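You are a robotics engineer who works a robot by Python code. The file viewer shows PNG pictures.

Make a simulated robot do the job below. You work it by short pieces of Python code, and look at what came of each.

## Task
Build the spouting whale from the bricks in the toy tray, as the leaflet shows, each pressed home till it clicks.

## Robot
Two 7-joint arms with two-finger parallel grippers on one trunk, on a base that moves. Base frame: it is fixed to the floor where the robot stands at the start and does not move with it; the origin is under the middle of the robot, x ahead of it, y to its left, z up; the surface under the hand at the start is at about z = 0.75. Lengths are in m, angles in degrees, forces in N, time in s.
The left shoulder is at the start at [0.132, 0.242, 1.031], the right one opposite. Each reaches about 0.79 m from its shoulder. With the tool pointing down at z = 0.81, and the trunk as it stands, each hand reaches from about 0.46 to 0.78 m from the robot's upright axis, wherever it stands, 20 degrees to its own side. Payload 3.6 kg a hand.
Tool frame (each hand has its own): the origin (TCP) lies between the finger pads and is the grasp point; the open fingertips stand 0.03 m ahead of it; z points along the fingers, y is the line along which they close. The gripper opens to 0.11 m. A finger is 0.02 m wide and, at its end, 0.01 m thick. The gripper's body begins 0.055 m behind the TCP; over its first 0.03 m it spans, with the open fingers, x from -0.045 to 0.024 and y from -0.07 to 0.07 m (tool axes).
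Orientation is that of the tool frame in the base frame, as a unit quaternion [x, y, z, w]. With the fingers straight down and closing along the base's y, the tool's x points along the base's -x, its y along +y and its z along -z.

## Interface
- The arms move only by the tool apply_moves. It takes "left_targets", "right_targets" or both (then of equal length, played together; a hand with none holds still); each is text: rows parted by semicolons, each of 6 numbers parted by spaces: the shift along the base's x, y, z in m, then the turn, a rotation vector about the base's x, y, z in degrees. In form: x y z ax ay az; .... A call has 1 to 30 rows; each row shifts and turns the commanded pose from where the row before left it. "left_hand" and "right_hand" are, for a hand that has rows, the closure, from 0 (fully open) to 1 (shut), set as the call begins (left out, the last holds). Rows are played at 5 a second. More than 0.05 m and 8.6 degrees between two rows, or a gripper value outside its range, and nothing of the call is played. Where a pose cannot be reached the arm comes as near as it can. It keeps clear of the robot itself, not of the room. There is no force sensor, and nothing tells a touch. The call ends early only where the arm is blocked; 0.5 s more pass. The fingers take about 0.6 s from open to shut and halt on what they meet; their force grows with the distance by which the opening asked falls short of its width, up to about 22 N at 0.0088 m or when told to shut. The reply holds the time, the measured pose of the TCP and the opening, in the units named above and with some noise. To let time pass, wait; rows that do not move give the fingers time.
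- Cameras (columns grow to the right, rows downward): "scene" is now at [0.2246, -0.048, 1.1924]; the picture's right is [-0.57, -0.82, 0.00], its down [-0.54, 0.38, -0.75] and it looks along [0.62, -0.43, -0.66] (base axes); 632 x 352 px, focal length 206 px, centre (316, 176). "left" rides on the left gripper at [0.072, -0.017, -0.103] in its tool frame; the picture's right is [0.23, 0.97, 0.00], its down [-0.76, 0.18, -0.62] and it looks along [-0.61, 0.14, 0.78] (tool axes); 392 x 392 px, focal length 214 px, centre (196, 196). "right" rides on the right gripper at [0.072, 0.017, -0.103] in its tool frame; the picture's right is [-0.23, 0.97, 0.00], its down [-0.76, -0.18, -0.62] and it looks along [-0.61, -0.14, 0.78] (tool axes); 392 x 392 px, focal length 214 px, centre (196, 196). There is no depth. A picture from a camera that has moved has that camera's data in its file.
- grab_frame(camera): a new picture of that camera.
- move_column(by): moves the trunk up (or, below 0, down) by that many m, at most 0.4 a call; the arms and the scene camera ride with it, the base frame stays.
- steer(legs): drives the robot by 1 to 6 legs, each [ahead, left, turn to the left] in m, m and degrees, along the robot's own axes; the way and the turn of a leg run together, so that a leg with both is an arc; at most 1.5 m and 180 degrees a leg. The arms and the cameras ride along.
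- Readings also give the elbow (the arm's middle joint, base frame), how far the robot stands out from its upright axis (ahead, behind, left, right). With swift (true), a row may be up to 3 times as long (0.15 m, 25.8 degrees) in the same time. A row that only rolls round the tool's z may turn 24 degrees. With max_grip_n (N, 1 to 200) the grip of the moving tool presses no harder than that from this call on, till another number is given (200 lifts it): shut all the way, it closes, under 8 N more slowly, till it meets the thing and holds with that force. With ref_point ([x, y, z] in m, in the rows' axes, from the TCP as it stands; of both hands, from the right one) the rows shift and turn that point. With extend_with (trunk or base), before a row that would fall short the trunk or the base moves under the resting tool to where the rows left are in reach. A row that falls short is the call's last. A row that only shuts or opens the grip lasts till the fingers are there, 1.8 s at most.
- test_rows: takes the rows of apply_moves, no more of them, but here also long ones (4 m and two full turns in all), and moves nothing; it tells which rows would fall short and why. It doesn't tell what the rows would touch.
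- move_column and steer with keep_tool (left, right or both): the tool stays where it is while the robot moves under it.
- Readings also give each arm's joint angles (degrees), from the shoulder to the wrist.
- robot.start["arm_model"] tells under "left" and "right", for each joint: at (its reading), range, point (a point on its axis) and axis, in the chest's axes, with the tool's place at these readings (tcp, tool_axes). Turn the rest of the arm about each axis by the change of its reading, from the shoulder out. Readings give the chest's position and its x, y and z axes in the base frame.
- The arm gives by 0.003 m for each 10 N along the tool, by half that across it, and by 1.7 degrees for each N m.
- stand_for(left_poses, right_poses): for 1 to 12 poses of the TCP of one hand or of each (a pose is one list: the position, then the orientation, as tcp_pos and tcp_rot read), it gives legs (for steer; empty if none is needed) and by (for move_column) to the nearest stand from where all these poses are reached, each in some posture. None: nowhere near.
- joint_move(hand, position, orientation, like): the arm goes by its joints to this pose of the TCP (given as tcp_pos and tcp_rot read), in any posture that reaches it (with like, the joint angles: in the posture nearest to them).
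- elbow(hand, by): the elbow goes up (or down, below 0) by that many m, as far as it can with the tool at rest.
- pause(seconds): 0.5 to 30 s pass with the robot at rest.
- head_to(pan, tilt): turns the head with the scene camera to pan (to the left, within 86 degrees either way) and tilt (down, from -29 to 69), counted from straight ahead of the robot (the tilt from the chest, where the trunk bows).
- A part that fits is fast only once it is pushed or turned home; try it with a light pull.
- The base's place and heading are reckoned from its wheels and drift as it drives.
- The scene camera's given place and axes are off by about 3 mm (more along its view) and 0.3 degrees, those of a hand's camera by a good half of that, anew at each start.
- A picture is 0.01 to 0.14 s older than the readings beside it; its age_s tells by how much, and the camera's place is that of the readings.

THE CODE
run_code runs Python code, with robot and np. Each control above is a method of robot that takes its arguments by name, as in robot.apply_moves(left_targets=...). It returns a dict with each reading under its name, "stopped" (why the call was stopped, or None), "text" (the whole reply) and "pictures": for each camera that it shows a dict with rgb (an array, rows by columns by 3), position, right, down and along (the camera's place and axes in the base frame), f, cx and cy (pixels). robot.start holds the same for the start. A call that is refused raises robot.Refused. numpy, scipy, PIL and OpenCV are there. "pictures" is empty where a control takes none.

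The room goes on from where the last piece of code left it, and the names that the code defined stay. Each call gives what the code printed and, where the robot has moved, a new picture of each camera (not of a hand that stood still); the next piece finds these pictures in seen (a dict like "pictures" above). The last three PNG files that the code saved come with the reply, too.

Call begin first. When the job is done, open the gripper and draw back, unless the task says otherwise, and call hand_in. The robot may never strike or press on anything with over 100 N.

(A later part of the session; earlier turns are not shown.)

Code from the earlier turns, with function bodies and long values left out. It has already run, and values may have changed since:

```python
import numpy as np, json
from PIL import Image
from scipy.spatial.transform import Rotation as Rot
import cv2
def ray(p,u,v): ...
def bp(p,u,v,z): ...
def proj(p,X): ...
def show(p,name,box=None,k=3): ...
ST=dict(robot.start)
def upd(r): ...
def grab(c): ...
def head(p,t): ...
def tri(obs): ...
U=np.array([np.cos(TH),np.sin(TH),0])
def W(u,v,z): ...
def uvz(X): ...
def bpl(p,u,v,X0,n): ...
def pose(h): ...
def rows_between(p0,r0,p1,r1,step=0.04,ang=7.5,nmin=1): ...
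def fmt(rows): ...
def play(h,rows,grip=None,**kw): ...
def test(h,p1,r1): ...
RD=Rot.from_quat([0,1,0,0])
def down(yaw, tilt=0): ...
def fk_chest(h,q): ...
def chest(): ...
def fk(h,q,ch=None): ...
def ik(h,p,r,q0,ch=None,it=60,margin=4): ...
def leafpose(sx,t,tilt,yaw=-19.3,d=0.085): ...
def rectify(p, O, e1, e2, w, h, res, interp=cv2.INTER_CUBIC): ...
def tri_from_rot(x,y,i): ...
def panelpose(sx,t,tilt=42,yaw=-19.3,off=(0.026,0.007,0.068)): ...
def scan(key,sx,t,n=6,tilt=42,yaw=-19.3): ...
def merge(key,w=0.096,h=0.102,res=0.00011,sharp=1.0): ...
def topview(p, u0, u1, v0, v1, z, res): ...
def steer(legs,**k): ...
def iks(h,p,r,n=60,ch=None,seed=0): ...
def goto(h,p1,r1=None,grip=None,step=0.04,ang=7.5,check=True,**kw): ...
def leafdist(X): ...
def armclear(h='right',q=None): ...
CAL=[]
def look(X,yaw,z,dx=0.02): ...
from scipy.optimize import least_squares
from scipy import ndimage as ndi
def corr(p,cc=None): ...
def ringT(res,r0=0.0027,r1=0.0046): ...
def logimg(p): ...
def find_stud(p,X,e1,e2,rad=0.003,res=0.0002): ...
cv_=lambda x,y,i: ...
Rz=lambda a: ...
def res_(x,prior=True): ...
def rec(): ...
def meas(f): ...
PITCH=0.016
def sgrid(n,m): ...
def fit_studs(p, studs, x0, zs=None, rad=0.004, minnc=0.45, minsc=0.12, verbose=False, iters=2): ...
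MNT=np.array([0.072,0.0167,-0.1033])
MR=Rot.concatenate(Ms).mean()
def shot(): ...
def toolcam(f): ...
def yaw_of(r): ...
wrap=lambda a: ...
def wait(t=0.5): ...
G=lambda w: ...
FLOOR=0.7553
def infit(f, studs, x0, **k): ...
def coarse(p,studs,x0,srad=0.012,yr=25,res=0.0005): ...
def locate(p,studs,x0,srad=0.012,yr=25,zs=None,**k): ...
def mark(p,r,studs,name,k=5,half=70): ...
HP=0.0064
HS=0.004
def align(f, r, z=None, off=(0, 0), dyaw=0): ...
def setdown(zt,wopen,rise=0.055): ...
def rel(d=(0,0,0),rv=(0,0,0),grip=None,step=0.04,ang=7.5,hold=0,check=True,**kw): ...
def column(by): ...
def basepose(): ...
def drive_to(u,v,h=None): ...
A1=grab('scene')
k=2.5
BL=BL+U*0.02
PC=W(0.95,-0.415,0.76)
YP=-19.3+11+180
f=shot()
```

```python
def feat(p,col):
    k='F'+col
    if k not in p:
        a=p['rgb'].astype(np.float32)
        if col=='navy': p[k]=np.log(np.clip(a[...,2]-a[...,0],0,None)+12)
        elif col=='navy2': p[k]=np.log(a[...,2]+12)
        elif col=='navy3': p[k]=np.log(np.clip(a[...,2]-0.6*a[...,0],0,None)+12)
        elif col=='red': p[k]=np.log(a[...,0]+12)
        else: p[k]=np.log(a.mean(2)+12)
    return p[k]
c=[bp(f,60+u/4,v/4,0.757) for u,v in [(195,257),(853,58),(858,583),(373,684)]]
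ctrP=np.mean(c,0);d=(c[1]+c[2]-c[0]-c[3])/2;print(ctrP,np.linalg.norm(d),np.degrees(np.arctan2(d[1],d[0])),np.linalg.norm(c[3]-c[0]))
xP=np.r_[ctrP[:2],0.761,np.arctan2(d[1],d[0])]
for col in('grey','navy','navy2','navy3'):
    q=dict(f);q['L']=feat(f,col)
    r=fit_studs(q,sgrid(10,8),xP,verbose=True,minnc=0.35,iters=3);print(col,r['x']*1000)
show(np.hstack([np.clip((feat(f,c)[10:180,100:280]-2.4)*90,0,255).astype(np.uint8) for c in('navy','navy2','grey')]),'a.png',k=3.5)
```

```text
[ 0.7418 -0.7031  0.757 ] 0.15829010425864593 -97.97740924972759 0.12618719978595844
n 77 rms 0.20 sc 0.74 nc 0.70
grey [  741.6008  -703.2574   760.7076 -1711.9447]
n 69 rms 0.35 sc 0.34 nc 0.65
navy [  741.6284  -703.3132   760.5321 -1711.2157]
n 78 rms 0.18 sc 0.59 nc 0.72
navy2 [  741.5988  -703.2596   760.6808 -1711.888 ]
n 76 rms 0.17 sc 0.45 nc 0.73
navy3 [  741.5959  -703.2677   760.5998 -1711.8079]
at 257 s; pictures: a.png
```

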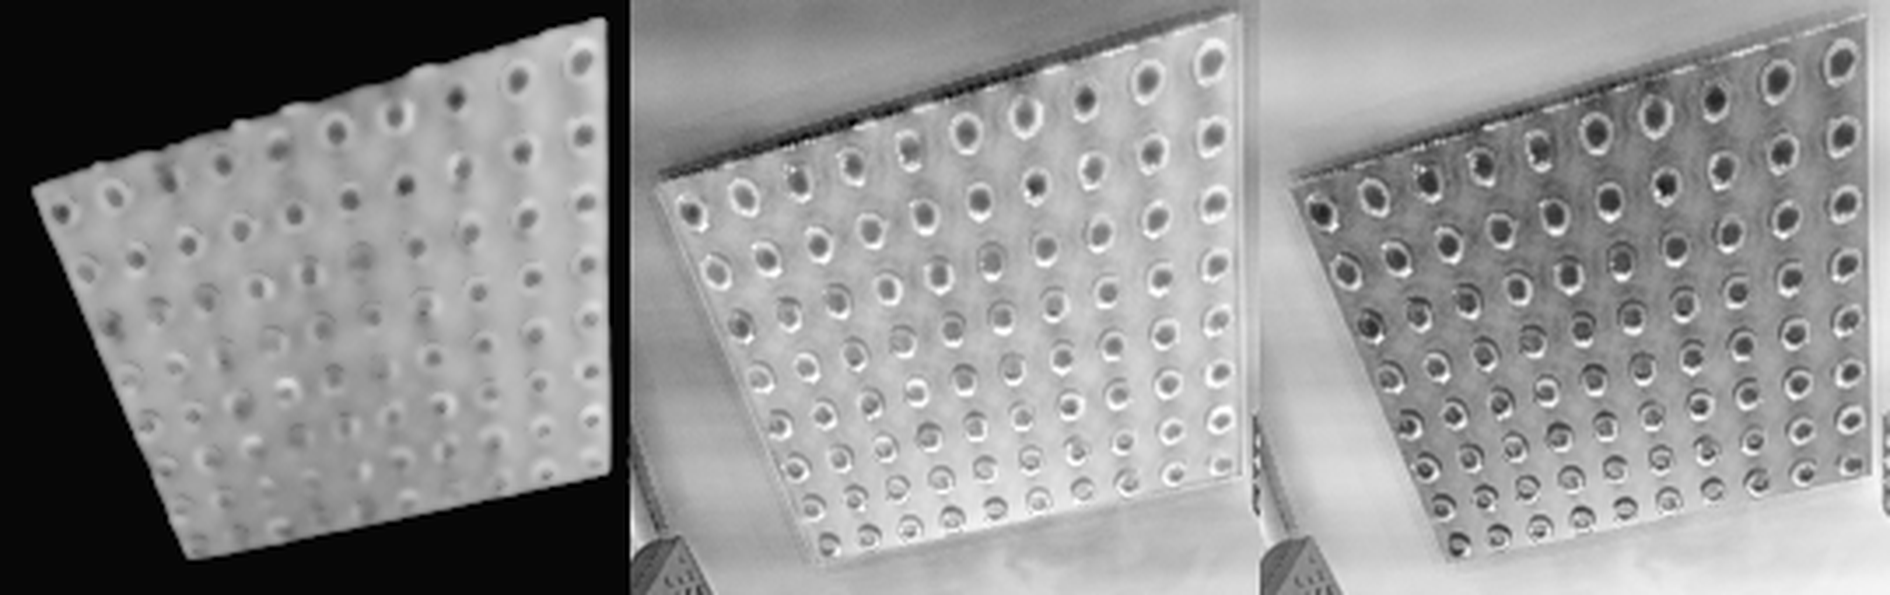

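```python
def logimg(p):
    if 'L' not in p:
        a=p['rgb'].astype(np.float32); p['L']=np.log(np.maximum(a.max(2)*0.7+0.3*a.mean(2),0)+12)
    return p['L']
def bodymask(uv): return uv[...,1]<248-(uv[...,0]-55)*52/330-7
PX=r['x'].copy();YM=np.degrees(PX[3])
CV=[]
for dy,z,off in [(-90,0.84,0.03),(-90,0.88,0.02),(-45,0.85,0.02),(0,0.84,0.03),(0,0.88,0.02),(0,0.82,0.02),(45,0.85,0.02),(90,0.84,0.03),(90,0.88,0.02),(90,0.82,0.02),(120,0.86,0.02),(30,0.87,0.02),(-120,0.86,0.02),(-90,0.82,0.02)]:
    R_=down(YM+dy);p=np.r_[PX[:2],z]-R_.apply([off,0,0])
    try: goto('right',p,R_)
    except RuntimeError as e: print(dy,z,str(e)[:150]);continue
    wait();f=shot();r=fit_studs(f,sgrid(10,8),PX,minnc=0.5,iters=3)
    CV.append((f,r));print(dy,z,r['x'][:3]*1000,np.degrees(r['x'][3]).round(2),r['n'],r['rms'].round(2),ST['right_joint angles'])
```

```text
-90 0.84 [ 741.4343 -703.5131  761.1395] -98.0 68 0.13 [116.5, 12.9, -107.4, 84.6, 127.9, -90.3, 93.9]
-90 0.88 [ 742.3121 -703.9223  760.1126] -98.05 75 0.14 [121.3, 13.2, -106.4, 86.1, 133.8, -94.1, 96.3]
-45 0.85 [ 740.8654 -702.8009  760.3236] -98.05 72 0.1 [111.7, 12.8, -98.7, 86.9, 125.6, -99.2, 57.5]
0 0.84 [ 740.3876 -701.116   761.7148] -97.99 64 0.1 [105.3, 11.5, -91.8, 88.1, 122.6, -106.3, 18.7]
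0 0.88 [ 739.4327 -702.3304  760.5916] -98.12 72 0.1 [110.4, 13.4, -91.3, 89.8, 128.9, -109.3, 20.4]
0 0.82 [ 739.6301 -700.8257  762.5061] -98.02 69 0.14 [102.9, 13.5, -92.5, 90.0, 118.8, -104.4, 17.7]
45 0.85 [ 738.5211 -701.2276  760.2134] -98.0 71 0.12 [101.9, 15.3, -85.8, 94.3, 123.4, -114.2, -20.0]
90 0.84 [ 737.8756 -703.094   759.6316] -98.02 69 0.14 [94.4, 17.7, -78.7, 100.3, 122.1, -123.0, -58.1]
90 0.88 [ 738.1792 -703.609   760.9107] -98.0 76 0.16 [100.3, 17.4, -78.4, 98.3, 128.8, -124.8, -57.8]
90 0.82 [ 738.0445 -704.0429  760.9478] -98.08 71 0.15 [90.6, 17.1, -77.5, 97.6, 118.0, -123.0, -61.5]
Traceback (most recent call last):
  File "code52", line 14, in <module>
    CV.append((f,r));print(dy,z,r['x'][:3]*1000,np.degrees(r['x'][3]).round(2),r['n'],r['rms'].round(2),ST['right_joint angles'])
                                ~^^^^^
TypeError: 'NoneType' object is not subscriptable
at 276 s; pictures: scene, right
```

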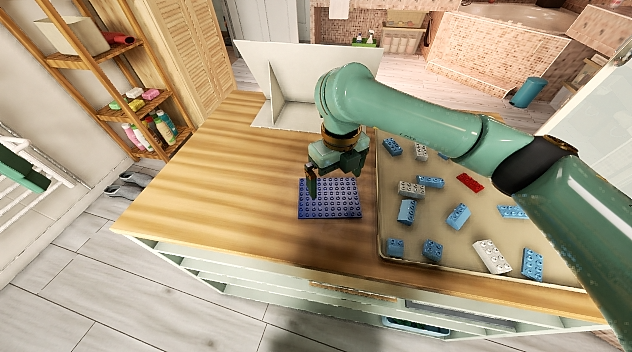

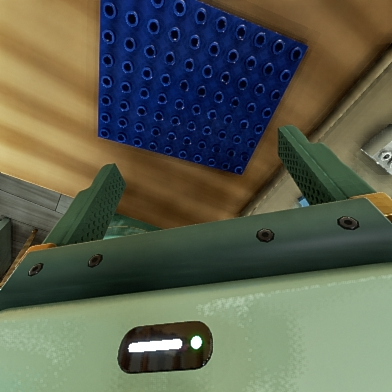

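```python
CV=[c for c in CV if c[1] is not None]
PX=np.r_[0.7397,-0.7032,0.7607,np.radians(-98.03)]
def locP(f,x0): return locate(f,sgrid(10,8),x0,srad=0.006,yr=0,minnc=0.5,iters=3)
CV.append((f,locP(f,PX)))
for dy,z,off in [(30,0.87,0.02),(-45,0.83,0.02),(-120,0.86,0.02),(-90,0.82,0.02),(-90,0.91,0.0),(0,0.91,0.0)]:
    R_=down(YM+dy);p=np.r_[PX[:2],z]-R_.apply([off,0,0])
    try: goto('right',p,R_)
    except RuntimeError as e: print(dy,z,str(e)[:150]);continue
    wait();f=shot();r=locP(f,PX);CV.append((f,r))
# per-view 6-DOF pose of the camera relative to the plate
def pnp6(f,r,ff=None):
    def fn(y):
        q=corr(f,y[:6])
        if ff is not None: q['f']=ff
        return (proj(q,r['x'][:3]+r['G']@Rz(r['x'][3]).T)-r['UV']).ravel()
    o=least_squares(fn,np.zeros(6),x_scale=1e-3,loss='soft_l1',f_scale=0.15);return o
N=len(CV)
def ba(x):
    out=[]
    for k,(f,r) in enumerate(CV):
        n=x[13+6*k:19+6*k];q=corr(corr(f,n),x[6:12]);q['f']=f['f']+x[12]*1000
        Rm=Rz(x[3])@Rot.from_rotvec([x[4],x[5],0]).as_matrix()
        out+= [(proj(q,x[:3]+r['G']@Rm.T)-r['UV']).ravel()/0.25,n[:3]/0.0017,n[3:]/0.0008]
    return np.concatenate(out+[x[6:9]/0.004,x[9:12]/0.002,x[4:6]/0.003,[x[12]/0.0005]])
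o=least_squares(ba,np.r_[PX,np.zeros(9+6*N)],x_scale=1e-3,loss='soft_l1')
C=np.sqrt(np.diag(np.linalg.inv(o.jac.T@o.jac)))
print(o.x[:13]*1000);print(C[:13]*1000);print(o.x[13:].reshape(-1,6).std(0)*1000)
print('shift in tool axes',MR.apply(o.x[9:12])*1000)
```

```text
[  739.6555  -703.5566   761.0357 -1710.9054     1.2485     1.9636     3.2518    -0.2589    -0.412      0.5482     2.2493     1.4592    -0.1857]
[0.2825 0.2585 3.0358 3.9942 0.8125 0.7631 0.8297 2.5248 3.1499 0.3364 1.9035 2.3691 0.17  ]
[1.0617 0.6576 0.7793 0.4655 0.5621 0.814 ]
shift in tool axes [-2.7232 -0.0721 -0.2602]
at 293 s; pictures: scene, right
```

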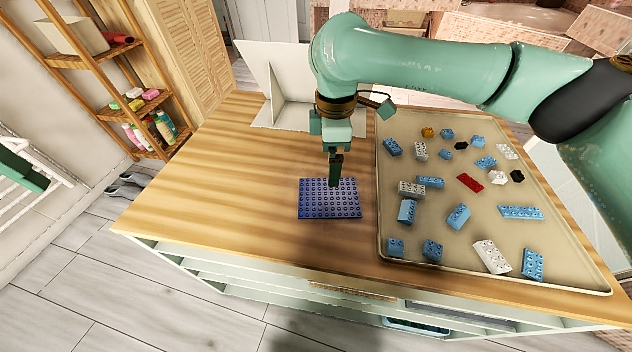

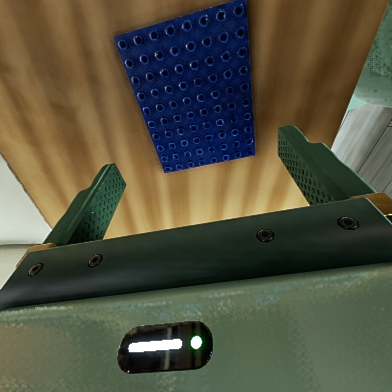

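```python
CC=o.x[6:12].copy();PX=o.x[:4].copy();YM=np.degrees(PX[3])
MNT2=MNT+MR.apply(CC[3:]);MR2=MR*Rot.from_rotvec(CC[:3])
def shot():
    f=grab('right');f['tcp']=pose('right');f['w']=ST['right_width']
    Rc=Rot.from_matrix(np.stack([f['right'],f['down'],f['along']],1));Rt=Rc*MR.inv()
    f['R']=Rt;f['p']=f['position']-Rt.apply(MNT)
    f['position']=f['p']+Rt.apply(MNT2);f['right'],f['down'],f['along']=(Rt*MR2).as_matrix().T
    return f
def toolcam(f):
    logimg(f);q=dict(f);q['position']=MNT2.copy();q['right'],q['down'],q['along']=MR2.as_matrix().T;return q
def hits(o,X,R,c,lo,hi):
    # does the segment from o to X (N,3) cross the box lo..hi in frame (R,c)?
    a=(o-c)@R;b=(X-c)@R;d=b-a;d=np.where(np.abs(d)<1e-12,1e-12,d)
    t0=(np.array(lo)-a)/d;t1=(np.array(hi)-a)/d
    tn=np.minimum(t0,t1).max(-1);tf=np.maximum(t0,t1).min(-1)
    return (tn<tf)&(tn<0.999)&(tf>0)
def finger_boxes(f):
    R=f['R'].as_matrix();w=f['w']/2;B=[]
    for s_ in(1,-1):
        for th,z0,z1,xw in((0.0115,0.008,0.031,0.011),(0.019,-0.07,0.015,0.0125)):
            y=sorted([s_*(w-0.0005),s_*(w+th)]);B.append((R,f['p'],[-xw,y[0],z0],[xw,y[1],z1]))
    return B
RING=np.array([[0,0,0]]+[[np.cos(a)*0.0046,np.sin(a)*0.0046,0] for a in np.arange(8)*np.pi/4])
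def visible(f,X,boxes):
    Q=(X[:,None,:]+RING).reshape(-1,3);ok=np.ones(len(Q),bool)
    for b in boxes: ok&=~hits(f['position'],Q,*b)
    uv=proj(f,Q);ok&=bodymask(uv)&(uv.min(1)>4)&(uv.max(1)<388)
    return ok.reshape(len(X),-1).all(1)
def locP(f,x0):
    S=sgrid(10,8);S=S[visible(f,x0[:3]+S@Rz(x0[3]).T,finger_boxes(f))]
    return locate(f,S,x0,srad=0.006,yr=0,minnc=0.5,iters=2)
goto('right',np.r_[PX[:2],0.83],down(YM),grip=1.0);wait()
f=shot();r=locP(f,PX);print(r['x'],f['p'],r['n'],f['w'])
rel(np.r_[r['x'][:2]-f['p'][:2],r['x'][2]+0.03+0.005-f['p'][2]],step=0.008);wait()
for i in range(9):
    f=shot();r=locP(f,PX);print(i,'tip above stud tops %.2f'%((f['p'][2]-0.03-r['x'][2])*1000),((f['p']-r['x'][:3])[:2]*1000).round(2),r['n'],r['rms'].round(2),f['tcp'][0][2])
    rel([0,0,-0.001]);wait()
f=shot();r=locP(f,PX);print('tip above stud tops %.2f'%((f['p'][2]-0.03-r['x'][2])*1000))
rel([0,0,0.03],step=0.01);show(f,'a.png',(100,40,300,240),5)
```

```text
[ 0.7397 -0.703   0.7609 -1.7098] [ 0.741  -0.7028  0.8299] 52 0.0
0 tip above stud tops 5.18 [0.54 0.19] 47 0.14 0.7951
1 tip above stud tops 3.93 [0.56 0.11] 46 0.16 0.7952
2 tip above stud tops 3.35 [0.07 0.06] 46 0.16 0.7946
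3 tip above stud tops 2.24 [ 0.16 -0.22] 46 0.17 0.7946
4 tip above stud tops 1.40 [ 0.37 -0.37] 46 0.18 0.7934
5 tip above stud tops 0.62 [ 0.59 -0.31] 46 0.18 0.7914
6 tip above stud tops -0.49 [ 0.1  -0.37] 43 0.17 0.791
7 tip above stud tops -0.49 [ 0.05 -0.36] 43 0.18 0.791
8 tip above stud tops -0.51 [ 0.05 -0.37] 43 0.18 0.791
tip above stud tops -0.50
at 306 s; pictures: scene, right, a.png
```

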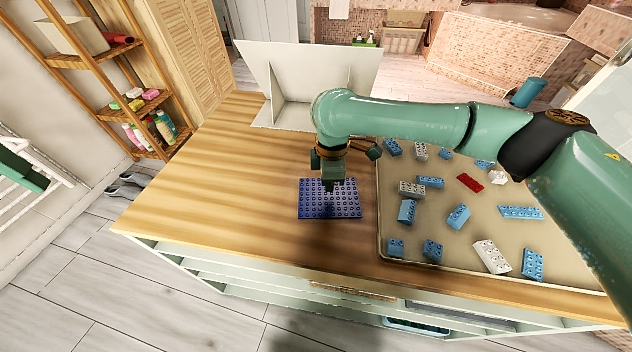

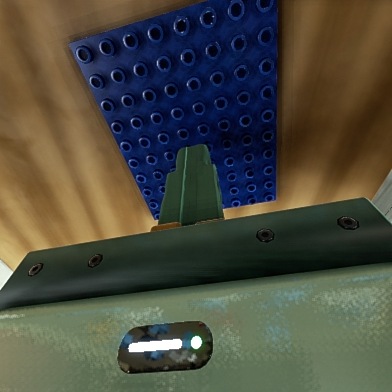

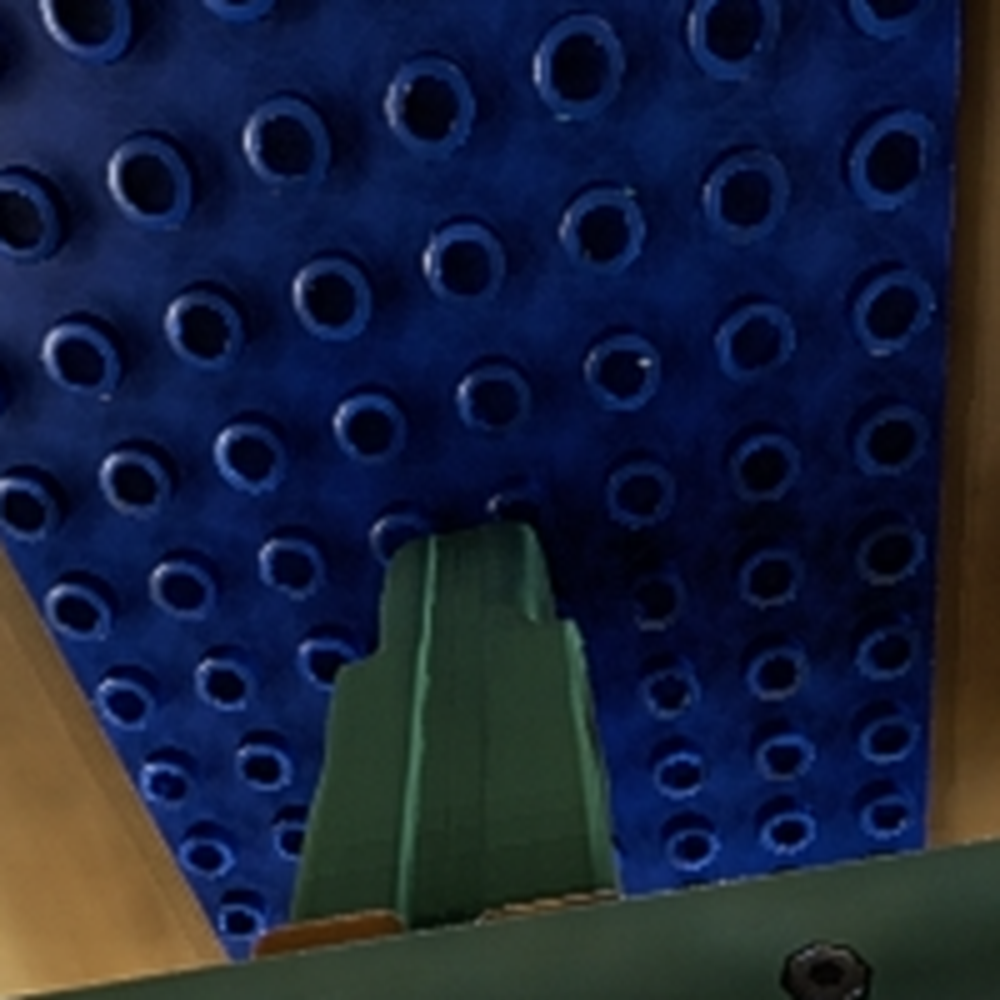

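```python
TIP=0.0295
def slope_studs(n): return np.array([[(i-(n-1)/2)*PITCH,PITCH/2,0] for i in range(n)])
# part frame: x along the long side (slopes: along the stud row, studs on the +y side); origin at the centre, at stud-top height
TYPES=dict(b24=(4,2,3,sgrid(4,2)),b22=(2,2,3,sgrid(2,2)),b12=(2,1,3,sgrid(2,1)),p24=(4,2,1,sgrid(4,2)),p26=(6,2,1,sgrid(6,2)),s22=(2,2,3,slope_studs(2)),s24=(4,2,3,slope_studs(4)))
# name: type, centre cell i, j, level (plates), yaw in the model
MODEL=dict(wA=('b24',2.5,2.5,0,0),wB=('b24',2.5,4.5,0,0),wC=('b24',5.5,3.5,0,90),t1=('b22',7.5,3.5,0,0),
 f1=('s22',3.5,0.5,0,0),f2=('s22',3.5,6.5,0,180),pA=('p24',4.5,2.5,3,0),pB=('p24',4.5,4.5,3,0),red=('p24',1.5,3.5,3,90),
 mid=('b22',3.5,3.5,4,0),t2=('b22',7.5,3.5,3,0),e1=('b12',3.5,2,4,0),e2=('b12',3.5,5,4,0),nose=('b24',1.5,3.5,4,90),back=('s24',5.5,3.5,4,90),
 h1=('s24',1.5,3.5,7,-90),h2=('s24',3.5,3.5,7,90),tail=('p26',8.5,3.5,6,90),sp1=('b22',2.5,3.5,10,0),sp2=('p24',2.5,3.5,13,90))
PLACED=[]
def mpose(n):
    t,i,j,L,a=MODEL[n];return np.array([(i-4.5)*PITCH,(j-3.5)*PITCH,(L+TYPES[t][2])*HP]),np.radians(a)
def compose(P,c,a): return np.r_[P[:3]+Rz(P[3])@c,P[3]+a]
def partbox(t,x,m=0.0003):
    nx,ny,h,_=TYPES[t];return (Rz(x[3]),x[:3],[-nx*.008-m,-ny*.008-m,-h*HP-HS],[nx*.008+m,ny*.008+m,-0.0015])
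def model_studs(names):
    S=[sgrid(10,8)];own=['base']*80
    for n in names:
        c,a=mpose(n);s_=c+TYPES[MODEL[n][0]][3]@Rz(a).T;S.append(s_);own+=[n]*len(s_)
    return np.vstack(S),np.array(own)
def locM(f,P0,extra=[],names=None,occl=[],srad=0.005,**k):
    names=PLACED if names is None else names
    S,own=model_studs(names)
    boxes=finger_boxes(f)+list(extra)+[partbox(MODEL[n][0],compose(P0,*mpose(n))) for n in list(names)+list(occl)]
    ok=visible(f,P0[:3]+S@Rz(P0[3]).T,boxes);S=S[ok]
    best=None
    for dx in np.arange(-srad,srad+1e-6,0.0025) if srad else [0]:
        for dy in np.arange(-srad,srad+1e-6,0.0025) if srad else [0]:
            X=P0[:3]+[dx,dy,0]+S@Rz(P0[3]).T
            uv=proj(f,(X[:,None,:]+RING*0.8).reshape(-1,3)).astype(np.float32)-0.5
            v=cv2.remap(cv2.GaussianBlur(logimg(f),(0,0),0.8),uv[None,:,0],uv[None,:,1],cv2.INTER_LINEAR).reshape(len(S),-1)
            sc=np.mean(v[:,1:].mean(1)-v[:,0])
            if best is None or sc>best[0]: best=(sc,dx,dy)
    r=fit_studs(f,S,P0+np.r_[best[1],best[2],0,0],rad=0.003,minnc=0.5,**k);r['nvis']=len(S);return r
def hover(t,u,v,yaw,dyaw,wopen,zt=None,yr=16,srad=0.014,name='a.png',**k):
    # yaw: part yaw (deg, base frame); tool yaw = yaw+dyaw
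    nx,ny,h,S=TYPES[t];X=W(u,v,FLOOR+h*HP+HS);zt=zt or 0.838
    if pose('right')[0][2]<0.87 and np.linalg.norm(pose('right')[0][:2]-X[:2])>0.06: rel([0,0,0.88-pose('right')[0][2]])
    if np.linalg.norm(pose('right')[0][:2]-X[:2])>0.06: travel(np.r_[X[:2],max(0.88,min(0.92,pose('right')[0][2]))],yaw+dyaw,grip=G(wopen))
    travel(np.r_[X[:2],zt],yaw+dyaw,grip=G(wopen));wait()
    f=shot();r=locate(f,S,np.r_[X,np.radians(yaw)],srad=srad,yr=yr,zs=None if len(S)>=4 and t!='s24' else 0.0004,**k)
    print(t,'uvz',uvz(r['x'][:3]),'yaw %.1f'%np.degrees(r['x'][3]),'n',r['n'],'rms %.2f'%r['rms'],'sc %.2f'%r['sc'],ST['right_joint angles'])
    if name: mark(f,r,S,name,k=4,half=95)
    return f,r
def travel(p,yaw,grip=None):
    # move with the tool upright; the turn takes the way that keeps it within -85..255 of the robot's heading
    p0,r0=pose('right');hd=basepose()[1];un=lambda y:(y-hd+85)%360-85
    dy=un(yaw)-un(yaw_of(r0));d=np.array(p)-p0
    tilt=np.degrees((down(yaw_of(r0))*r0.inv()).as_rotvec())
    n=max(1,int(np.ceil(np.linalg.norm(d)/0.04)),int(np.ceil(abs(dy)/8)))
    rows=([np.r_[0,0,0,tilt]] if np.linalg.norm(tilt)>0.4 else [])+[np.r_[d/n,0,0,dy/n]]*n
    tr=rows if len(rows)<=30 else [np.r_[d/30,0,0,dy/30]]*30
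    t=robot.test_rows(right_targets=fmt(tr))['text']
    if 'every row is in reach' not in t: raise RuntimeError(t)
    r=play('right',rows,grip)
    if r.get('stopped') or np.linalg.norm(pose('right')[0]-p)>0.008: raise RuntimeError(r['text'])
f,r=hover('b24',1.038,-0.066,177.7,0,0.048)
```

```text
b24 uvz [ 1.0312 -0.0587  0.7791] yaw 180.3 n 8 rms 0.06 sc 0.62 [118.2, 90.4, -106.7, 137.8, 118.8, -104.7, 73.2]
at 312 s; pictures: scene, right, a.png
```

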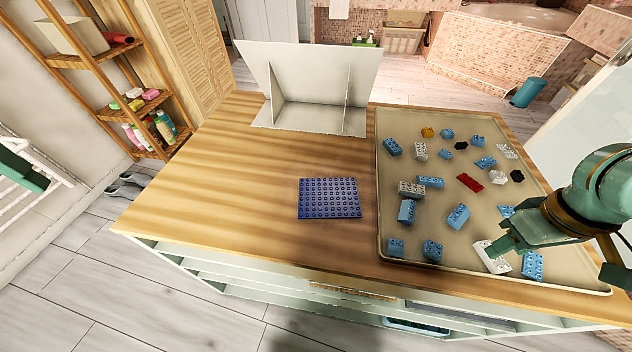

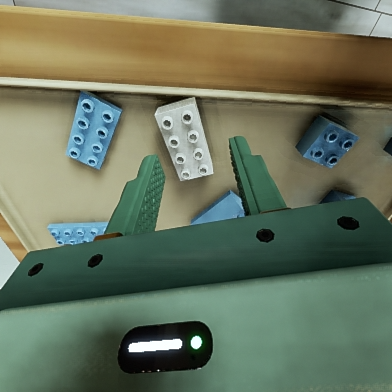

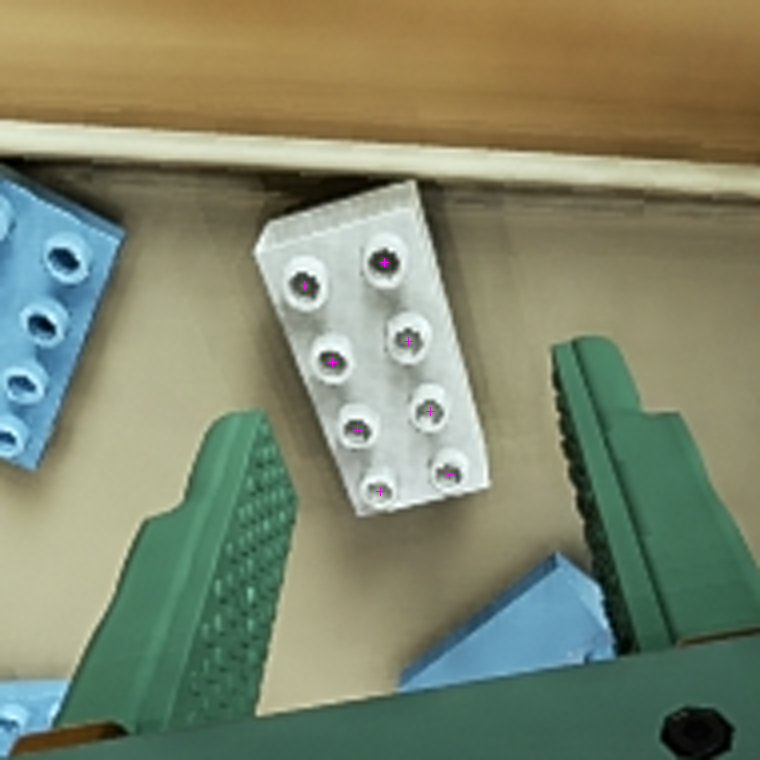

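```python
def locpart(f,t,x0,zs=None,srad=0.004,yr=4,**k):
    S=TYPES[t][3];ok=visible(f,x0[:3]+S@Rz(x0[3]).T,finger_boxes(f))
    if ok.sum()>=2: S=S[ok]
    if zs is None and (len(S)<4 or t=='s24'): zs=0.0004
    return locate(f,S,np.array(x0),srad=srad,yr=yr,zs=zs,**k)
def flipcam(f):
    q=toolcam(f);F=RD.as_matrix()
    for kk in('position','right','down','along'): q[kk]=F@q[kk]
    q['R']=RD;q['p']=np.zeros(3);return q
def fit6(f,r,sig=0.05):
    fn=lambda y:np.r_[(proj(f,y[:3]+r['G']@(Rz(y[3])@Rot.from_rotvec([y[4],y[5],0]).as_matrix()).T)-r['UV']).ravel()/0.1,y[4:]/sig,(y[2]-r['x'][2])/0.003]
    o=least_squares(fn,np.r_[r['x'],0,0],x_scale=1e-3,loss='soft_l1');return o.x
def fmtx(x): return '(%.2f %.2f %.2f | %s)'%(*(np.array(x[:3])*1000),' '.join('%.2f'%wrap(a) for a in np.degrees(x[3:])))
HELD={}
def inhand(f,**k):
    q=flipcam(f);r=locpart(q,HELD['t'],HELD['x'],srad=0.003,yr=2,**k);return r,q
def grasp(t,f,r,dyaw,depth,off=(0,0),lift=0.06,close=1.0,**k):
    d,rv=align(f,r,off=off,dyaw=dyaw);wait()
    f=shot();r=locpart(f,t,r['x'],**k)
    align(f,r,z=r['x'][2]+TIP-depth+0.004,off=off,dyaw=dyaw);wait()
    f=shot();r=locpart(f,t,r['x'],**k)
    align(f,r,z=r['x'][2]+TIP-depth,off=off,dyaw=dyaw);wait()
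    f=shot();r=locpart(f,t,r['x'],**k)
    Rf=(f['R']*RD.inv());x=np.r_[Rf.inv().apply(r['x'][:3]-f['p']),np.radians(wrap(np.degrees(r['x'][3])-yaw_of(f['R'])))]
    print('before closing',fmtx(x),'depth %.2f'%((x[2]+TIP)*1000))
    rel(grip=close,hold=3);w=ST['right_width']
    HELD.update(t=t,x=x.copy(),x0=x.copy(),f0=f)
    HELD['x'][1]=0;HELD['x'][3]=np.radians(-dyaw)
    rel([0,0,0.004]);rel([0,0,lift-0.004],step=0.015);wait()
    f2=shot();a,q=inhand(f2,**k);HELD['x']=a['x'];HELD['f']=f2
    print('width',w,f2['w'],'in hand',fmtx(a['x']),'6dof',fmtx(fit6(q,a)),'n',a['n'],'rms %.2f'%a['rms'])
    return mark(q,a,TYPES[t][3],'g.png',k=5,half=70)
_=grasp('b24',f,r,0,0.0152)
```

```text
before closing (0.06 0.30 -14.87 | 0.03) depth 14.63
width 0.0308 0.0308 in hand (0.37 0.03 -14.01 | 0.00) 6dof (0.71 -0.06 -14.59 | 0.14 0.96 -0.86) n 8 rms 0.20
at 320 s; pictures: scene, right, g.png
```

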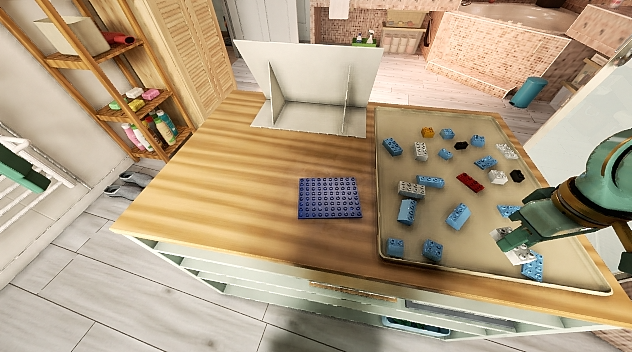

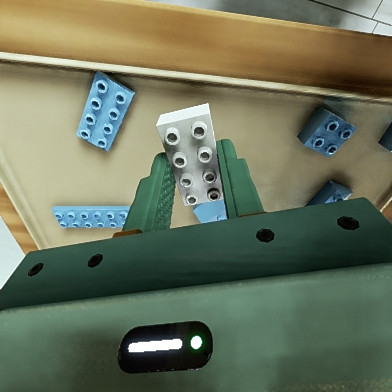

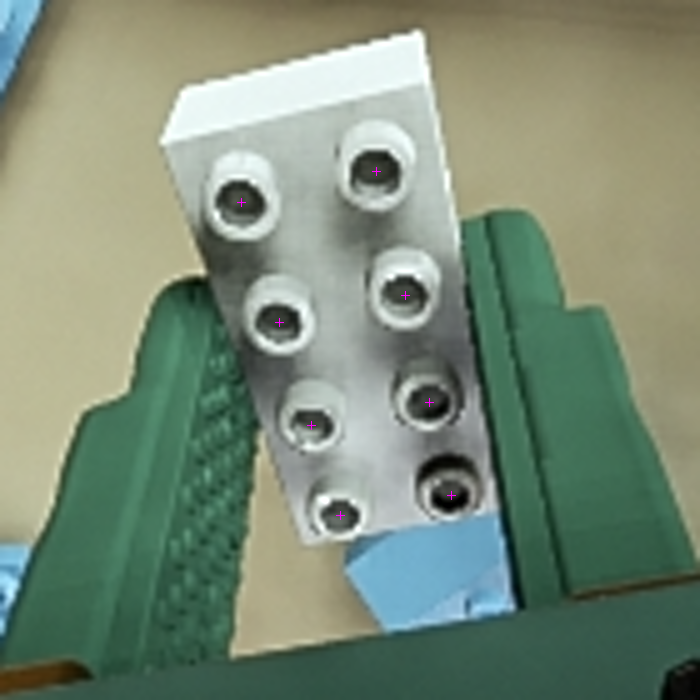

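```python
if 'find_stud0' not in globals(): find_stud0=find_stud
ANG=np.arange(28)*2*np.pi/28;RS=np.arange(0.0016,0.00421,0.0001)
def linimg(p):
    if 'Li' not in p:
        a=p['rgb'].astype(np.float32);p['Li']=a.max(2)*0.7+0.3*a.mean(2)
    return p['Li']
def find_stud(p,X,e1,e2,rad=0.003,res=0.0002):
    f=find_stud0(p,X,e1,e2,rad,res)
    if f is None or not REFINE: return f
    n=np.cross(e1,e2);C=bpl(p,*f[0],X,n)
    for it in range(2):
        D=np.cos(ANG)[:,None]*e1+np.sin(ANG)[:,None]*e2
        uv=proj(p,C+D[:,None,:]*RS[None,:,None])-0.5
        v=ndi.map_coordinates(linimg(p),[uv[...,1],uv[...,0]],order=3,mode='nearest') if False else cv2.remap(linimg(p),uv[...,0].astype(np.float32),uv[...,1].astype(np.float32),cv2.INTER_CUBIC)
        g=ndi.gaussian_filter1d(v,2.0,axis=1,order=1,mode='nearest')
        k=g[:,2:-2].argmax(1)+2;i=np.arange(len(ANG));a,b,c=g[i,k-1],g[i,k],g[i,k+1]
        ok=(b>0)&(b>=a)&(b>=c)&(a-2*b+c<0)
        if ok.sum()<16: return f[0],f[1],f[2]*0.6
        rr=RS[k]+0.0001*0.5*(a-c)/np.where(ok,a-2*b+c,-1)
        w=np.where(ok,np.minimum(b/np.median(b[ok]),1),0);A=np.c_[np.cos(ANG),np.sin(ANG),np.ones(len(ANG))];ww=w.copy()
        for _ in range(4):
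            s_=np.linalg.lstsq(A*ww[:,None],rr*ww,rcond=None)[0];e=rr-A@s_;ww=w/np.sqrt(1+(e/0.00025)**2)
        C=C+s_[0]*e1+s_[1]*e2
    RADS.append(s_[2])
    return proj(p,C),f[1],f[2]
for REFINE in(False,True):
    RADS=[]
    a,q=inhand(HELD['f']);print(fmtx(a['x']),fmtx(fit6(q,a)),a['n'],a['rms'])
    a,q=inhand(HELD['f0']);print(fmtx(a['x']),fmtx(fit6(q,a)),a['n'],a['rms'],np.mean(RADS or [0]))
    for c in (CV[0],CV[3],CV[7]):
        RADS=[];r=fit_studs(c[0],c[1]['G'],c[1]['x'],minnc=0.5);print('   ',fmtx(r['x']),r['n'],r['rms'].round(3),np.mean(RADS or [0]))
```

```text
(0.37 0.03 -14.01 | -0.00) (0.71 -0.06 -14.59 | 0.14 0.96 -0.86) 8 0.2023515134564828
(-0.00 0.32 -14.76 | -0.00) (0.31 0.23 -15.33 | 0.15 0.72 -0.75) 8 0.15332244394639322 0.0
    (741.43 -703.51 761.14 | -98.00) 68 0.135 0.0
    (740.39 -701.12 761.71 | -97.99) 64 0.103 0.0
    (737.88 -703.09 759.63 | -98.02) 69 0.14 0.0
(0.87 -0.23 -14.49 | 0.03) (1.09 -0.28 -14.90 | 0.10 0.32 -0.46) 8 0.07977649916415339
(0.33 0.04 -14.85 | -0.14) (0.69 -0.05 -15.48 | -0.08 -0.09 -0.63) 8 0.3077018365929673 0.002833027943333578
    (741.35 -703.48 761.01 | -98.03) 68 0.158 0.0028962217605868596
    (740.36 -701.07 761.72 | -98.00) 64 0.123 0.0029086179501325443
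    (737.83 -703.09 759.56 | -98.02) 69 0.132 0.002882817256087707
at 320 s; pictures: none, as the robot has not moved
```

```python
DIM=dict(gap=0.0001,hs=0.004,lip=0.0036,top=0.0)
def poly(t,D=None):
    D=D or DIM;nx,ny,h,_=TYPES[t];a=nx*.008-D['gap'];b=ny*.008-D['gap'];z1=-D['hs'];z0=z1-h*HP
    prof=[(-b,z0),(b,z0),(b,z1),(-b,z1)] if t[0]!='s' else [(-b,z0),(b,z0),(b,z1),(D['top'],z1),(-b,z0+D['lip'])]
    n=len(prof);N=[]
    for i in range(n):
        (y0,w0),(y1,w1)=prof[i],prof[(i+1)%n];v=np.array([0,w1-w0,-(y1-y0)]);N.append(v/np.linalg.norm(v))
    E=[]
    for i in range(n):
        p,q=prof[i],prof[(i+1)%n]
        E.append((np.r_[-a,p],np.r_[a,p],N[i-1],N[i]))
        for s_ in(-1,1): E.append((np.r_[s_*a,p],np.r_[s_*a,q],N[i],np.array([s_,0,0.])))
    return E
def R6(y): return Rz(y[3])@Rot.from_rotvec([y[4],y[5],0]).as_matrix()
def edge_obs(f,t,y,boxes,rad=1.6,skip_bottom=False):
    R=R6(y);E=poly(t);img=f.setdefault('f32',f['rgb'].astype(np.float32));out=[];o=(f['position']-y[:3])@R
    sb=[(R,y[:3]+R@s_,[-.0052,-.0052,-HS+0.0005],[.0052,.0052,0.0004]) for s_ in TYPES[t][3]]
    zb=min(e[0][2] for e in E);ds=np.arange(-rad-1,rad+1.01,0.2)
    for k,(p,q,n1,n2) in enumerate(E):
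        vd=o-(p+q)/2;vd/=np.linalg.norm(vd);c1,c2=vd@n1,vd@n2
        if max(c1,c2)<0.02 or (-0.015<min(c1,c2)<0.13) or max(c1,c2)<0.13 : continue
        if skip_bottom and abs(p[2]-zb)<1e-6 and abs(q[2]-zb)<1e-6: continue
        uv=proj(f,y[:3]+np.array([p,q])@R.T);L=np.linalg.norm(uv[1]-uv[0]);m=int((L-3)/3)
        if m<1: continue
        tg=(uv[1]-uv[0])/L;nr=np.array([-tg[1],tg[0]]);ts=(np.arange(m)+.5)/m*(1-3/L)+1.5/L
        X=y[:3]+(p+(q-p)*ts[:,None])@R.T;ok=np.ones(m,bool);Xs=X+(f['position']-X)*0.004
        for b in sb+boxes: ok&=~hits(f['position'],Xs,*b)
        c=proj(f,X);ok&=bodymask(c)&(c.min(1)>6)&(c.max(1)<386)
        for tt,cc in zip(ts[ok],c[ok]):
            g=(cc+ds[:,None,None]*nr+np.linspace(-1.5,1.5,5)[None,:,None]*tg-0.5).astype(np.float32)
            v=cv2.remap(img,g[...,0],g[...,1],cv2.INTER_CUBIC).mean(1)
            gr=np.linalg.norm(ndi.gaussian_filter1d(v,2.0,axis=0,order=1,mode='nearest'),axis=1)*5
            pk=[i for i in range(4,len(ds)-4) if gr[i]>=gr[i-1] and gr[i]>gr[i+1]]
            if not pk: continue
            i=max(pk,key=lambda i:gr[i]*np.exp(-0.5*(ds[i]/rad)**2))
            if gr[i]<9: continue
            dd=ds[i]+0.2*0.5*(gr[i-1]-gr[i+1])/(gr[i-1]-2*gr[i]+gr[i+1])
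            out.append((k,tt,cc+dd*nr,nr,min(1,gr[i]/35)))
    return out
def edge_res(f,t,y,ob,D=None):
    if not ob: return np.zeros(0)
    E=poly(t,D);X=np.array([E[k][0]+(E[k][1]-E[k][0])*tt for k,tt,*_ in ob])
    uv=proj(f,y[:3]+X@R6(y).T);return ((uv-np.array([o[2] for o in ob]))*np.array([o[3] for o in ob])).sum(1)*np.array([o[4] for o in ob])
def stud_obs(f,t,y,boxes):
    R=R6(y);S=TYPES[t][3];ok=visible(f,y[:3]+S@R.T,boxes);G_=[];UV=[]
    for g in S[ok]:
        a=find_stud(f,y[:3]+R@g,R[:,0],R[:,1],rad=0.002)
        if a and a[2]>0.45 and a[1]>0.1: G_.append(g);UV.append(a[0])
    return np.array(G_).reshape(-1,3),np.array(UV).reshape(-1,2)
def fitpart(f,t,x0,sig=(5,5,3,5,0.05,0.05),extra=[],sw=0.2,skip_bottom=False,iters=3,prior=None):
    y=np.r_[x0,0,0][:6].astype(float);y0=y.copy() if prior is None else np.r_[prior,0,0][:6];boxes=finger_boxes(f)+list(extra)
    sg=np.r_[np.array(sig[:3])*1e-3,np.radians(sig[3:])]
    if t=='b12': sw=0.6
    for it in range(iters):
        ob=edge_obs(f,t,y,boxes,rad=2.0 if it==0 else 1.4,skip_bottom=skip_bottom);G_,UV=stud_obs(f,t,y,boxes)
        fn=lambda y:np.r_[edge_res(f,t,y,ob)/0.35,(proj(f,y[:3]+G_@R6(y).T)-UV).ravel()/sw]
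        def rob(y):
            e=fn(y);return np.r_[np.sign(e)*np.sqrt(2*np.log1p(e*e/2)),(y-y0)/sg]
        o=least_squares(rob,y,x_scale=1e-3);y=o.x
    e=edge_res(f,t,y,ob);es=(proj(f,y[:3]+G_@R6(y).T)-UV)
    return dict(x=y[:4].copy(),y=y,ob=ob,G=G_,UV=UV,n=len(G_),ne=len(ob),erms=np.sqrt(np.mean(e**2)) if len(e) else 0,rms=np.sqrt(np.mean(es**2)) if len(es) else 0,sd=np.sqrt(np.diag(np.linalg.inv(o.jac.T@o.jac))))
def draw(f,items,name=None,k=6,half=60,c=None):
    if c is None: c=proj(f,items[0][1]['x'][:3]-[0,0,0.008])
    c=np.clip(np.array(c).astype(int),half,392-half)
    im=cv2.resize(f['rgb'][c[1]-half:c[1]+half,c[0]-half:c[0]+half],None,fx=k,fy=k,interpolation=cv2.INTER_CUBIC)
    T=lambda uv:tuple(int(round(a)) for a in (uv-c+half)*k-0.5)
    for t,r in items:
        y=r.get('y',np.r_[r['x'],0,0]);R=R6(y)
        if t:
            for p,q,*_ in poly(t):
                for X in(p,q): cv2.circle(im,T(proj(f,y[:3]+R@X)),2,(255,0,0),-1)
        for o in r.get('ob',[]): cv2.circle(im,T(o[2]),1,(255,255,0),-1)
        for g in (TYPES[t][3] if t else r['G']): cv2.drawMarker(im,T(proj(f,y[:3]+R@g)),(255,0,255),cv2.MARKER_CROSS,8,1)
    if name: Image.fromarray(im).save(name)
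    return im
REFINE=True
# calibrate gap and stud height on the earlier views of the white 2x4
data=[]
for c in CAL:
    q=corr(c);q['R']=c['tcp'][1];q['p']=c['tcp'][0];q['w']=0.11;q.pop('L',None)
    r=fit_studs(q,sgrid(4,2),np.r_[0.458,-0.275,0.7786,-0.08]);data.append((q,fitpart(q,'b24',r['x'])))
def fn(x):
    D=dict(DIM,gap=x[0],hs=x[1]);o=[]
    for i,(q,r) in enumerate(data):
        y=np.r_[x[2+4*i:6+4*i],0,0];o+=[edge_res(q,'b24',y,r['ob'],D)/0.35,(proj(q,y[:3]+r['G']@R6(y).T)-r['UV']).ravel()/0.1]
    return np.concatenate(o)
o=least_squares(fn,np.r_[1e-4,0.004,np.concatenate([r['x'] for q,r in data])],x_scale=1e-3,loss='soft_l1');print(o.x[:2]*1000,[round(r['erms'],2) for q,r in data])
ims=[]
for ff in(HELD['f0'],HELD['f']):
    q=flipcam(ff);a=fitpart(q,'b24',HELD['x'],sig=(5,5,3,5,3,3));print(fmtx(a['y']),fmtx(a['sd']),a['ne'],a['erms'],a['rms']);ims.append(draw(q,[('b24',a)],k=7))
show(np.hstack(ims),'a.png',k=1)
```

```text
[0.1827 3.8845] [np.float64(0.08), np.float64(0.21), np.float64(0.27), np.float64(0.17), np.float64(0.06), np.float64(0.19)]
(1.02 -0.08 -15.52 | -0.02 0.92 0.93) (0.09 0.06 0.22 | 0.11 0.42 0.19) 65 0.13953472301574876 0.6231473523705328
(1.38 -0.31 -15.31 | 0.14 0.98 0.65) (0.08 0.05 0.22 | 0.12 0.44 0.18) 54 0.24675145706480694 0.2842503273344868
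at 320 s; pictures: a.png
```

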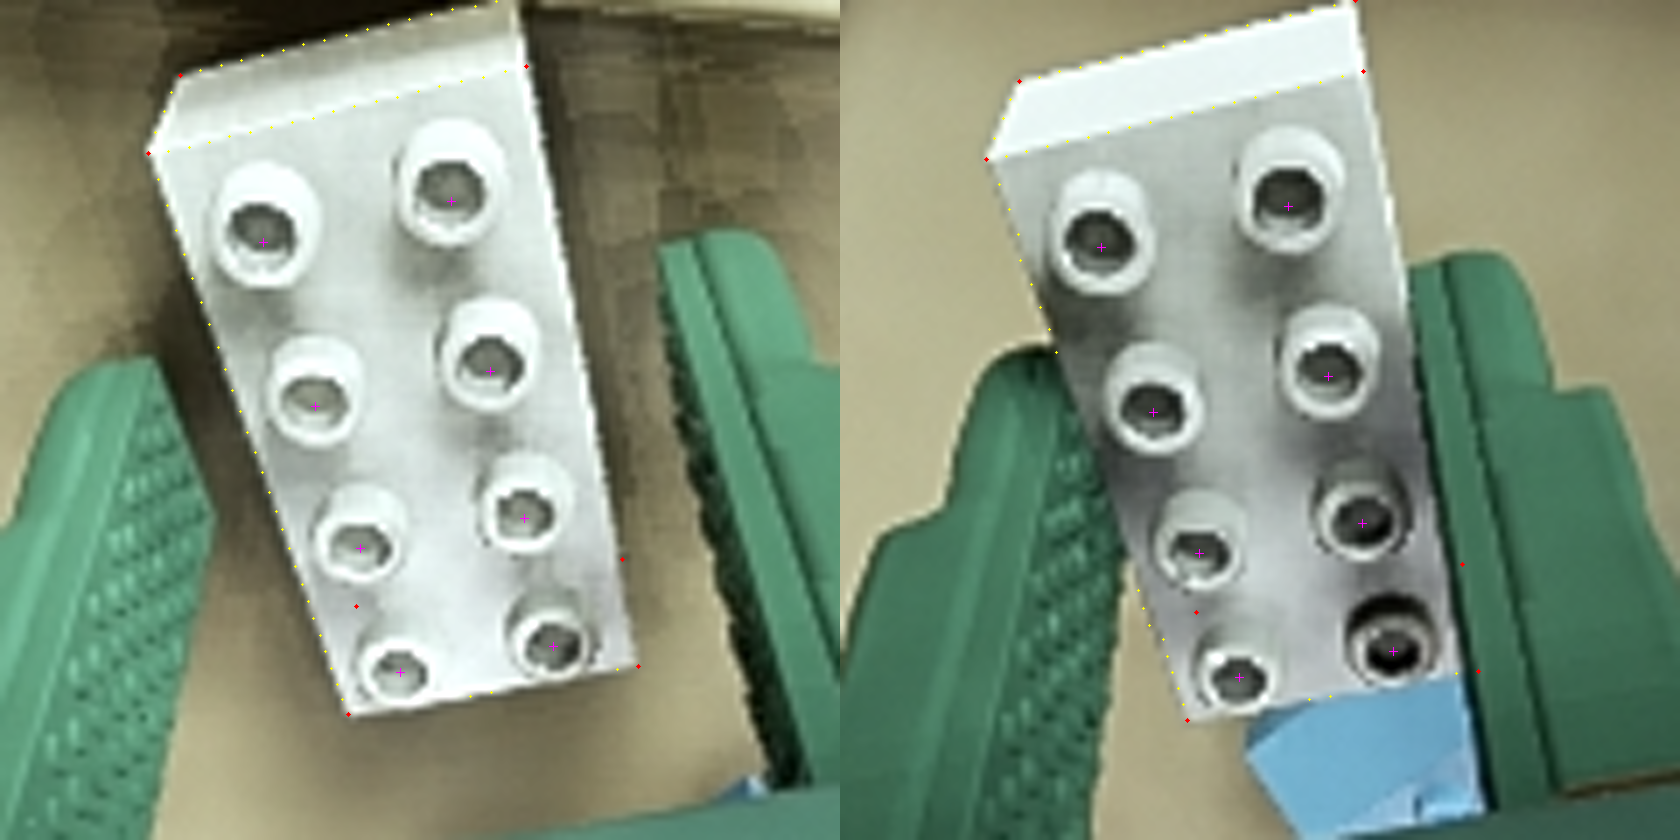

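```python
def rim(p,C,n=np.array([0,0,1.])):
    e1=p['position']-C;tanv=np.linalg.norm(e1-n*(e1@n))/(e1@n);e1=e1-n*(e1@n);e1/=np.linalg.norm(e1);e2=np.cross(n,e1)
    D=np.cos(ANG)[:,None]*e1+np.sin(ANG)[:,None]*e2
    uv=(proj(p,C+D[:,None,:]*RS[None,:,None])-0.5).astype(np.float32)
    v=cv2.remap(linimg(p),uv[...,0],uv[...,1],cv2.INTER_CUBIC)
    g=ndi.gaussian_filter1d(v,2.0,axis=1,order=1,mode='nearest')
    k=g[:,2:-2].argmax(1)+2;i=np.arange(len(ANG));a,b,c=g[i,k-1],g[i,k],g[i,k+1]
    ok=(b>0)&(b>=a)&(b>=c)&(a-2*b+c<0)
    return RS[k]+0.0001*0.5*(a-c)/np.where(ok,a-2*b+c,-1),np.where(ok,b,0),e1,e2,tanv
TYPES['base']=(10,8,1,sgrid(10,8))
def edgeonly(q,t,x): return fitpart(q,t,x,sw=50)
np.set_printoptions(precision=2)
DIM['gap']=0.00015
for nm,q,t,x in [('held0',flipcam(HELD['f0']),'b24',HELD['x']),('cal2',data[2][0],'b24',data[2][1]['x']),('cal0',data[0][0],'b24',data[0][1]['x']),('cal5',data[5][0],'b24',data[5][1]['x'])]+[('P%d'%i,CV[i][0],'base',CV[i][1]['x']) for i in(1,4,8)]:
    if t=='base':
        q=corr(q)
    r=edgeonly(q,t,x);s0=fit_studs(q,r['G'],r['x'],minnc=0.4)
    X=r['x'][:3]+r['G']@Rz(r['x'][3]).T;RR=[rim(q,c) for c in X];RR=[a for a in RR if 0.2<a[4]<0.8]
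    print(nm,'edges',fmtx(r['x']),r['ne'],r['erms'].round(2),'studs-edges',fmtx(s0['x']-r['x']),len(RR));print('    ',np.median([a[0] for a in RR],0)[::2]*1000)
np.set_printoptions(precision=4)
```

```text
held0 edges (0.96 0.02 -15.58 | 0.18) 65 0.27 studs-edges (-0.63 0.02 0.74 | -0.32) 7
     [3.05 3.05 3.2  3.1  3.2  3.06 2.73 2.79 2.8  2.73 2.75 2.81 2.83 2.99]
cal2 edges (460.03 -274.13 778.91 | -4.59) 108 0.27 studs-edges (0.12 -0.06 0.06 | -0.01) 8
     [2.83 2.78 2.73 2.89 2.9  2.94 2.9  2.9  2.64 2.61 2.55 2.61 2.72 2.83]
cal0 edges (459.68 -275.63 778.25 | -4.60) 38 0.08 studs-edges (-0.05 0.05 0.14 | -0.03) 7
     [2.91 2.88 2.76 2.87 2.86 2.87 2.8  2.84 2.84 2.86 2.88 2.85 2.8  2.96]
cal5 edges (459.98 -275.37 779.97 | -4.52) 104 0.18 studs-edges (-0.03 0.10 0.16 | 0.01) 8
     [2.99 2.79 2.86 2.77 2.69 2.81 2.8  2.85 2.8  2.77 2.82 2.81 2.88 2.77]
P1 edges (743.46 -704.01 759.02 | -98.05) 160 0.25 studs-edges (-4.22 1.49 -2.35 | 0.13) 4
     [3.24 2.81 2.61 2.67 3.05 3.64 3.08 2.25 2.83 3.36 3.21 3.51 3.87 3.68]
P4 edges (739.14 -704.32 759.58 | -98.24) 154 0.25 studs-edges (-0.05 0.06 0.98 | 0.14) 56
     [2.55 2.53 2.75 2.77 2.75 2.94 3.14 3.2  3.25 3.2  2.97 2.83 2.7  2.55]
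P8 edges (740.21 -703.92 759.72 | -98.04) 169 0.16 studs-edges (-0.11 0.03 1.18 | 0.06) 59
     [2.52 2.6  2.67 2.75 2.92 3.05 3.26 3.33 3.27 3.15 2.91 2.78 2.65 2.51]
at 320 s; pictures: none, as the robot has not moved
```

```python
def heldworld(f,x=None):
    x=HELD['x'] if x is None else x
    Rf=f['R']*RD.inv();return np.r_[f['p']+Rf.apply(x[:3]),np.radians(yaw_of(f['R']))+x[3]]
def inhand(f,sig=None,**k):
    q=flipcam(f);t=HELD['t']
    r=fitpart(q,t,HELD['x'],sig=sig or (5,5,1.5,3,0.05,0.05),sw=0.25,**k);return r,q
def look_place(n,fit_held=False,verbose=True):
    global PX
    f=shot();t=HELD['t']
    if fit_held:
        a,q=inhand(f,skip_bottom=True);x=a['x']
    else: x=HELD['x']
    hw=heldworld(f,x)
    P0=PX.copy();r=locM(f,P0,extra=[partbox(t,hw,0.001)])
    PX[:]=0.6*PX+0.4*r['x']
    T=compose(r['x'],*mpose(n));e=hw-T
    sym=360 if t[0]=='s' else (90 if t=='b22' else 180)
    ey=(np.degrees(e[3])+sym/2)%sym-sym/2;e[3]=np.radians(ey)
    em=np.r_[Rz(-r['x'][3])@e[:3],e[3]]
    if verbose: print('err model axes',fmtx(em),'studs',r['n'],'/',r['nvis'],'rms %.2f'%r['rms'],('held '+fmtx(x)) if fit_held else '','w %.1f'%(f['w']*1000))
    return dict(f=f,e=e,em=em,r=r,hw=hw,x=x)
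def servo(n,gap,tol=0.0003,maxit=6,ytol=0.25):
    for i in range(maxit):
        L=look_place(n);e=L['e'];d=-e[:3]+[0,0,gap]
        if np.linalg.norm(d[:2])<tol and abs(d[2])<0.0007 and abs(np.degrees(e[3]))<ytol: return L
        rv=np.array([0,0,-np.degrees(e[3])])
        if i==0: rv=rv+np.degrees((down(yaw_of(L['f']['R']))*L['f']['R'].inv()).as_rotvec())*0.7
        # the turn is about the TCP: take out what it does to the part
        d-=np.cross(np.radians(rv),L['hw'][:3]-L['f']['p'])
        g=1.0 if np.linalg.norm(d[:2])>0.001 else 0.8
        rel(np.r_[d[:2]*g,d[2]],rv,step=0.008);wait(0.6)
    return look_place(n)
def approach(n,toolyaw_m,gap=0.02,zsafe=None):
    T=compose(PX,*mpose(n));yaw=np.degrees(PX[3])+toolyaw_m
    p=T[:3]-Rz(np.radians(yaw))@HELD['x'][:3]
    top=max([0]+[mpose(k)[0][2] for k in PLACED])+PX[2]
    zs=max(0.85,top+0.065,p[2]+gap)
    if pose('right')[0][2]<zs-0.003: rel([0,0,zs-pose('right')[0][2]])
    travel(np.r_[p[:2],zs],yaw);wait()
    L=look_place(n);e=L['e']
    rel(np.r_[-e[:2],0],[0,0,-np.degrees(e[3])]);wait()
    rel([0,0,gap-e[2]],step=0.012);wait();print(ST['right_joint angles'])
a,q=inhand(HELD['f']);HELD['x']=a['x'];print(fmtx(a['x']))
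approach('wA',0)
L=servo('wA',0.012);a,q=inhand(L['f']);print(fmtx(a['x']))
L=servo('wA',0.006)
draw(L['f'],[(None,L['r'])],'a.png',k=4,half=120,c=(196,120))
```

```text
(1.31 -0.26 -15.31 | 0.05)
err model axes (-1.17 0.77 51.38 | -0.03) studs 26 / 26 rms 0.13  w 30.8
[104.6, 20.6, -95.2, 91.0, 119.1, -101.1, 10.5]
err model axes (0.12 -0.01 19.75 | -0.06) studs 28 / 28 rms 0.15  w 30.8
err model axes (-0.67 -0.13 12.42 | -0.02) studs 24 / 24 rms 0.14  w 30.8
err model axes (0.47 -0.70 11.69 | 0.02) studs 23 / 23 rms 0.13  w 30.8
err model axes (-0.43 -0.17 12.07 | 0.02) studs 23 / 23 rms 0.14  w 30.8
err model axes (-0.40 -0.14 12.11 | 0.02) studs 23 / 23 rms 0.12  w 30.8
err model axes (0.18 0.61 11.63 | 0.01) studs 23 / 23 rms 0.14  w 30.8
err model axes (0.30 0.12 12.04 | 0.01) studs 24 / 24 rms 0.14  w 30.8
(1.05 -0.24 -14.74 | 0.08)
err model axes (0.30 0.12 12.03 | 0.01) studs 24 / 24 rms 0.14  w 30.8
err model axes (0.20 -0.04 6.70 | 0.01) studs 23 / 23 rms 0.15  w 30.8
at 333 s; pictures: scene, right, a.png
```

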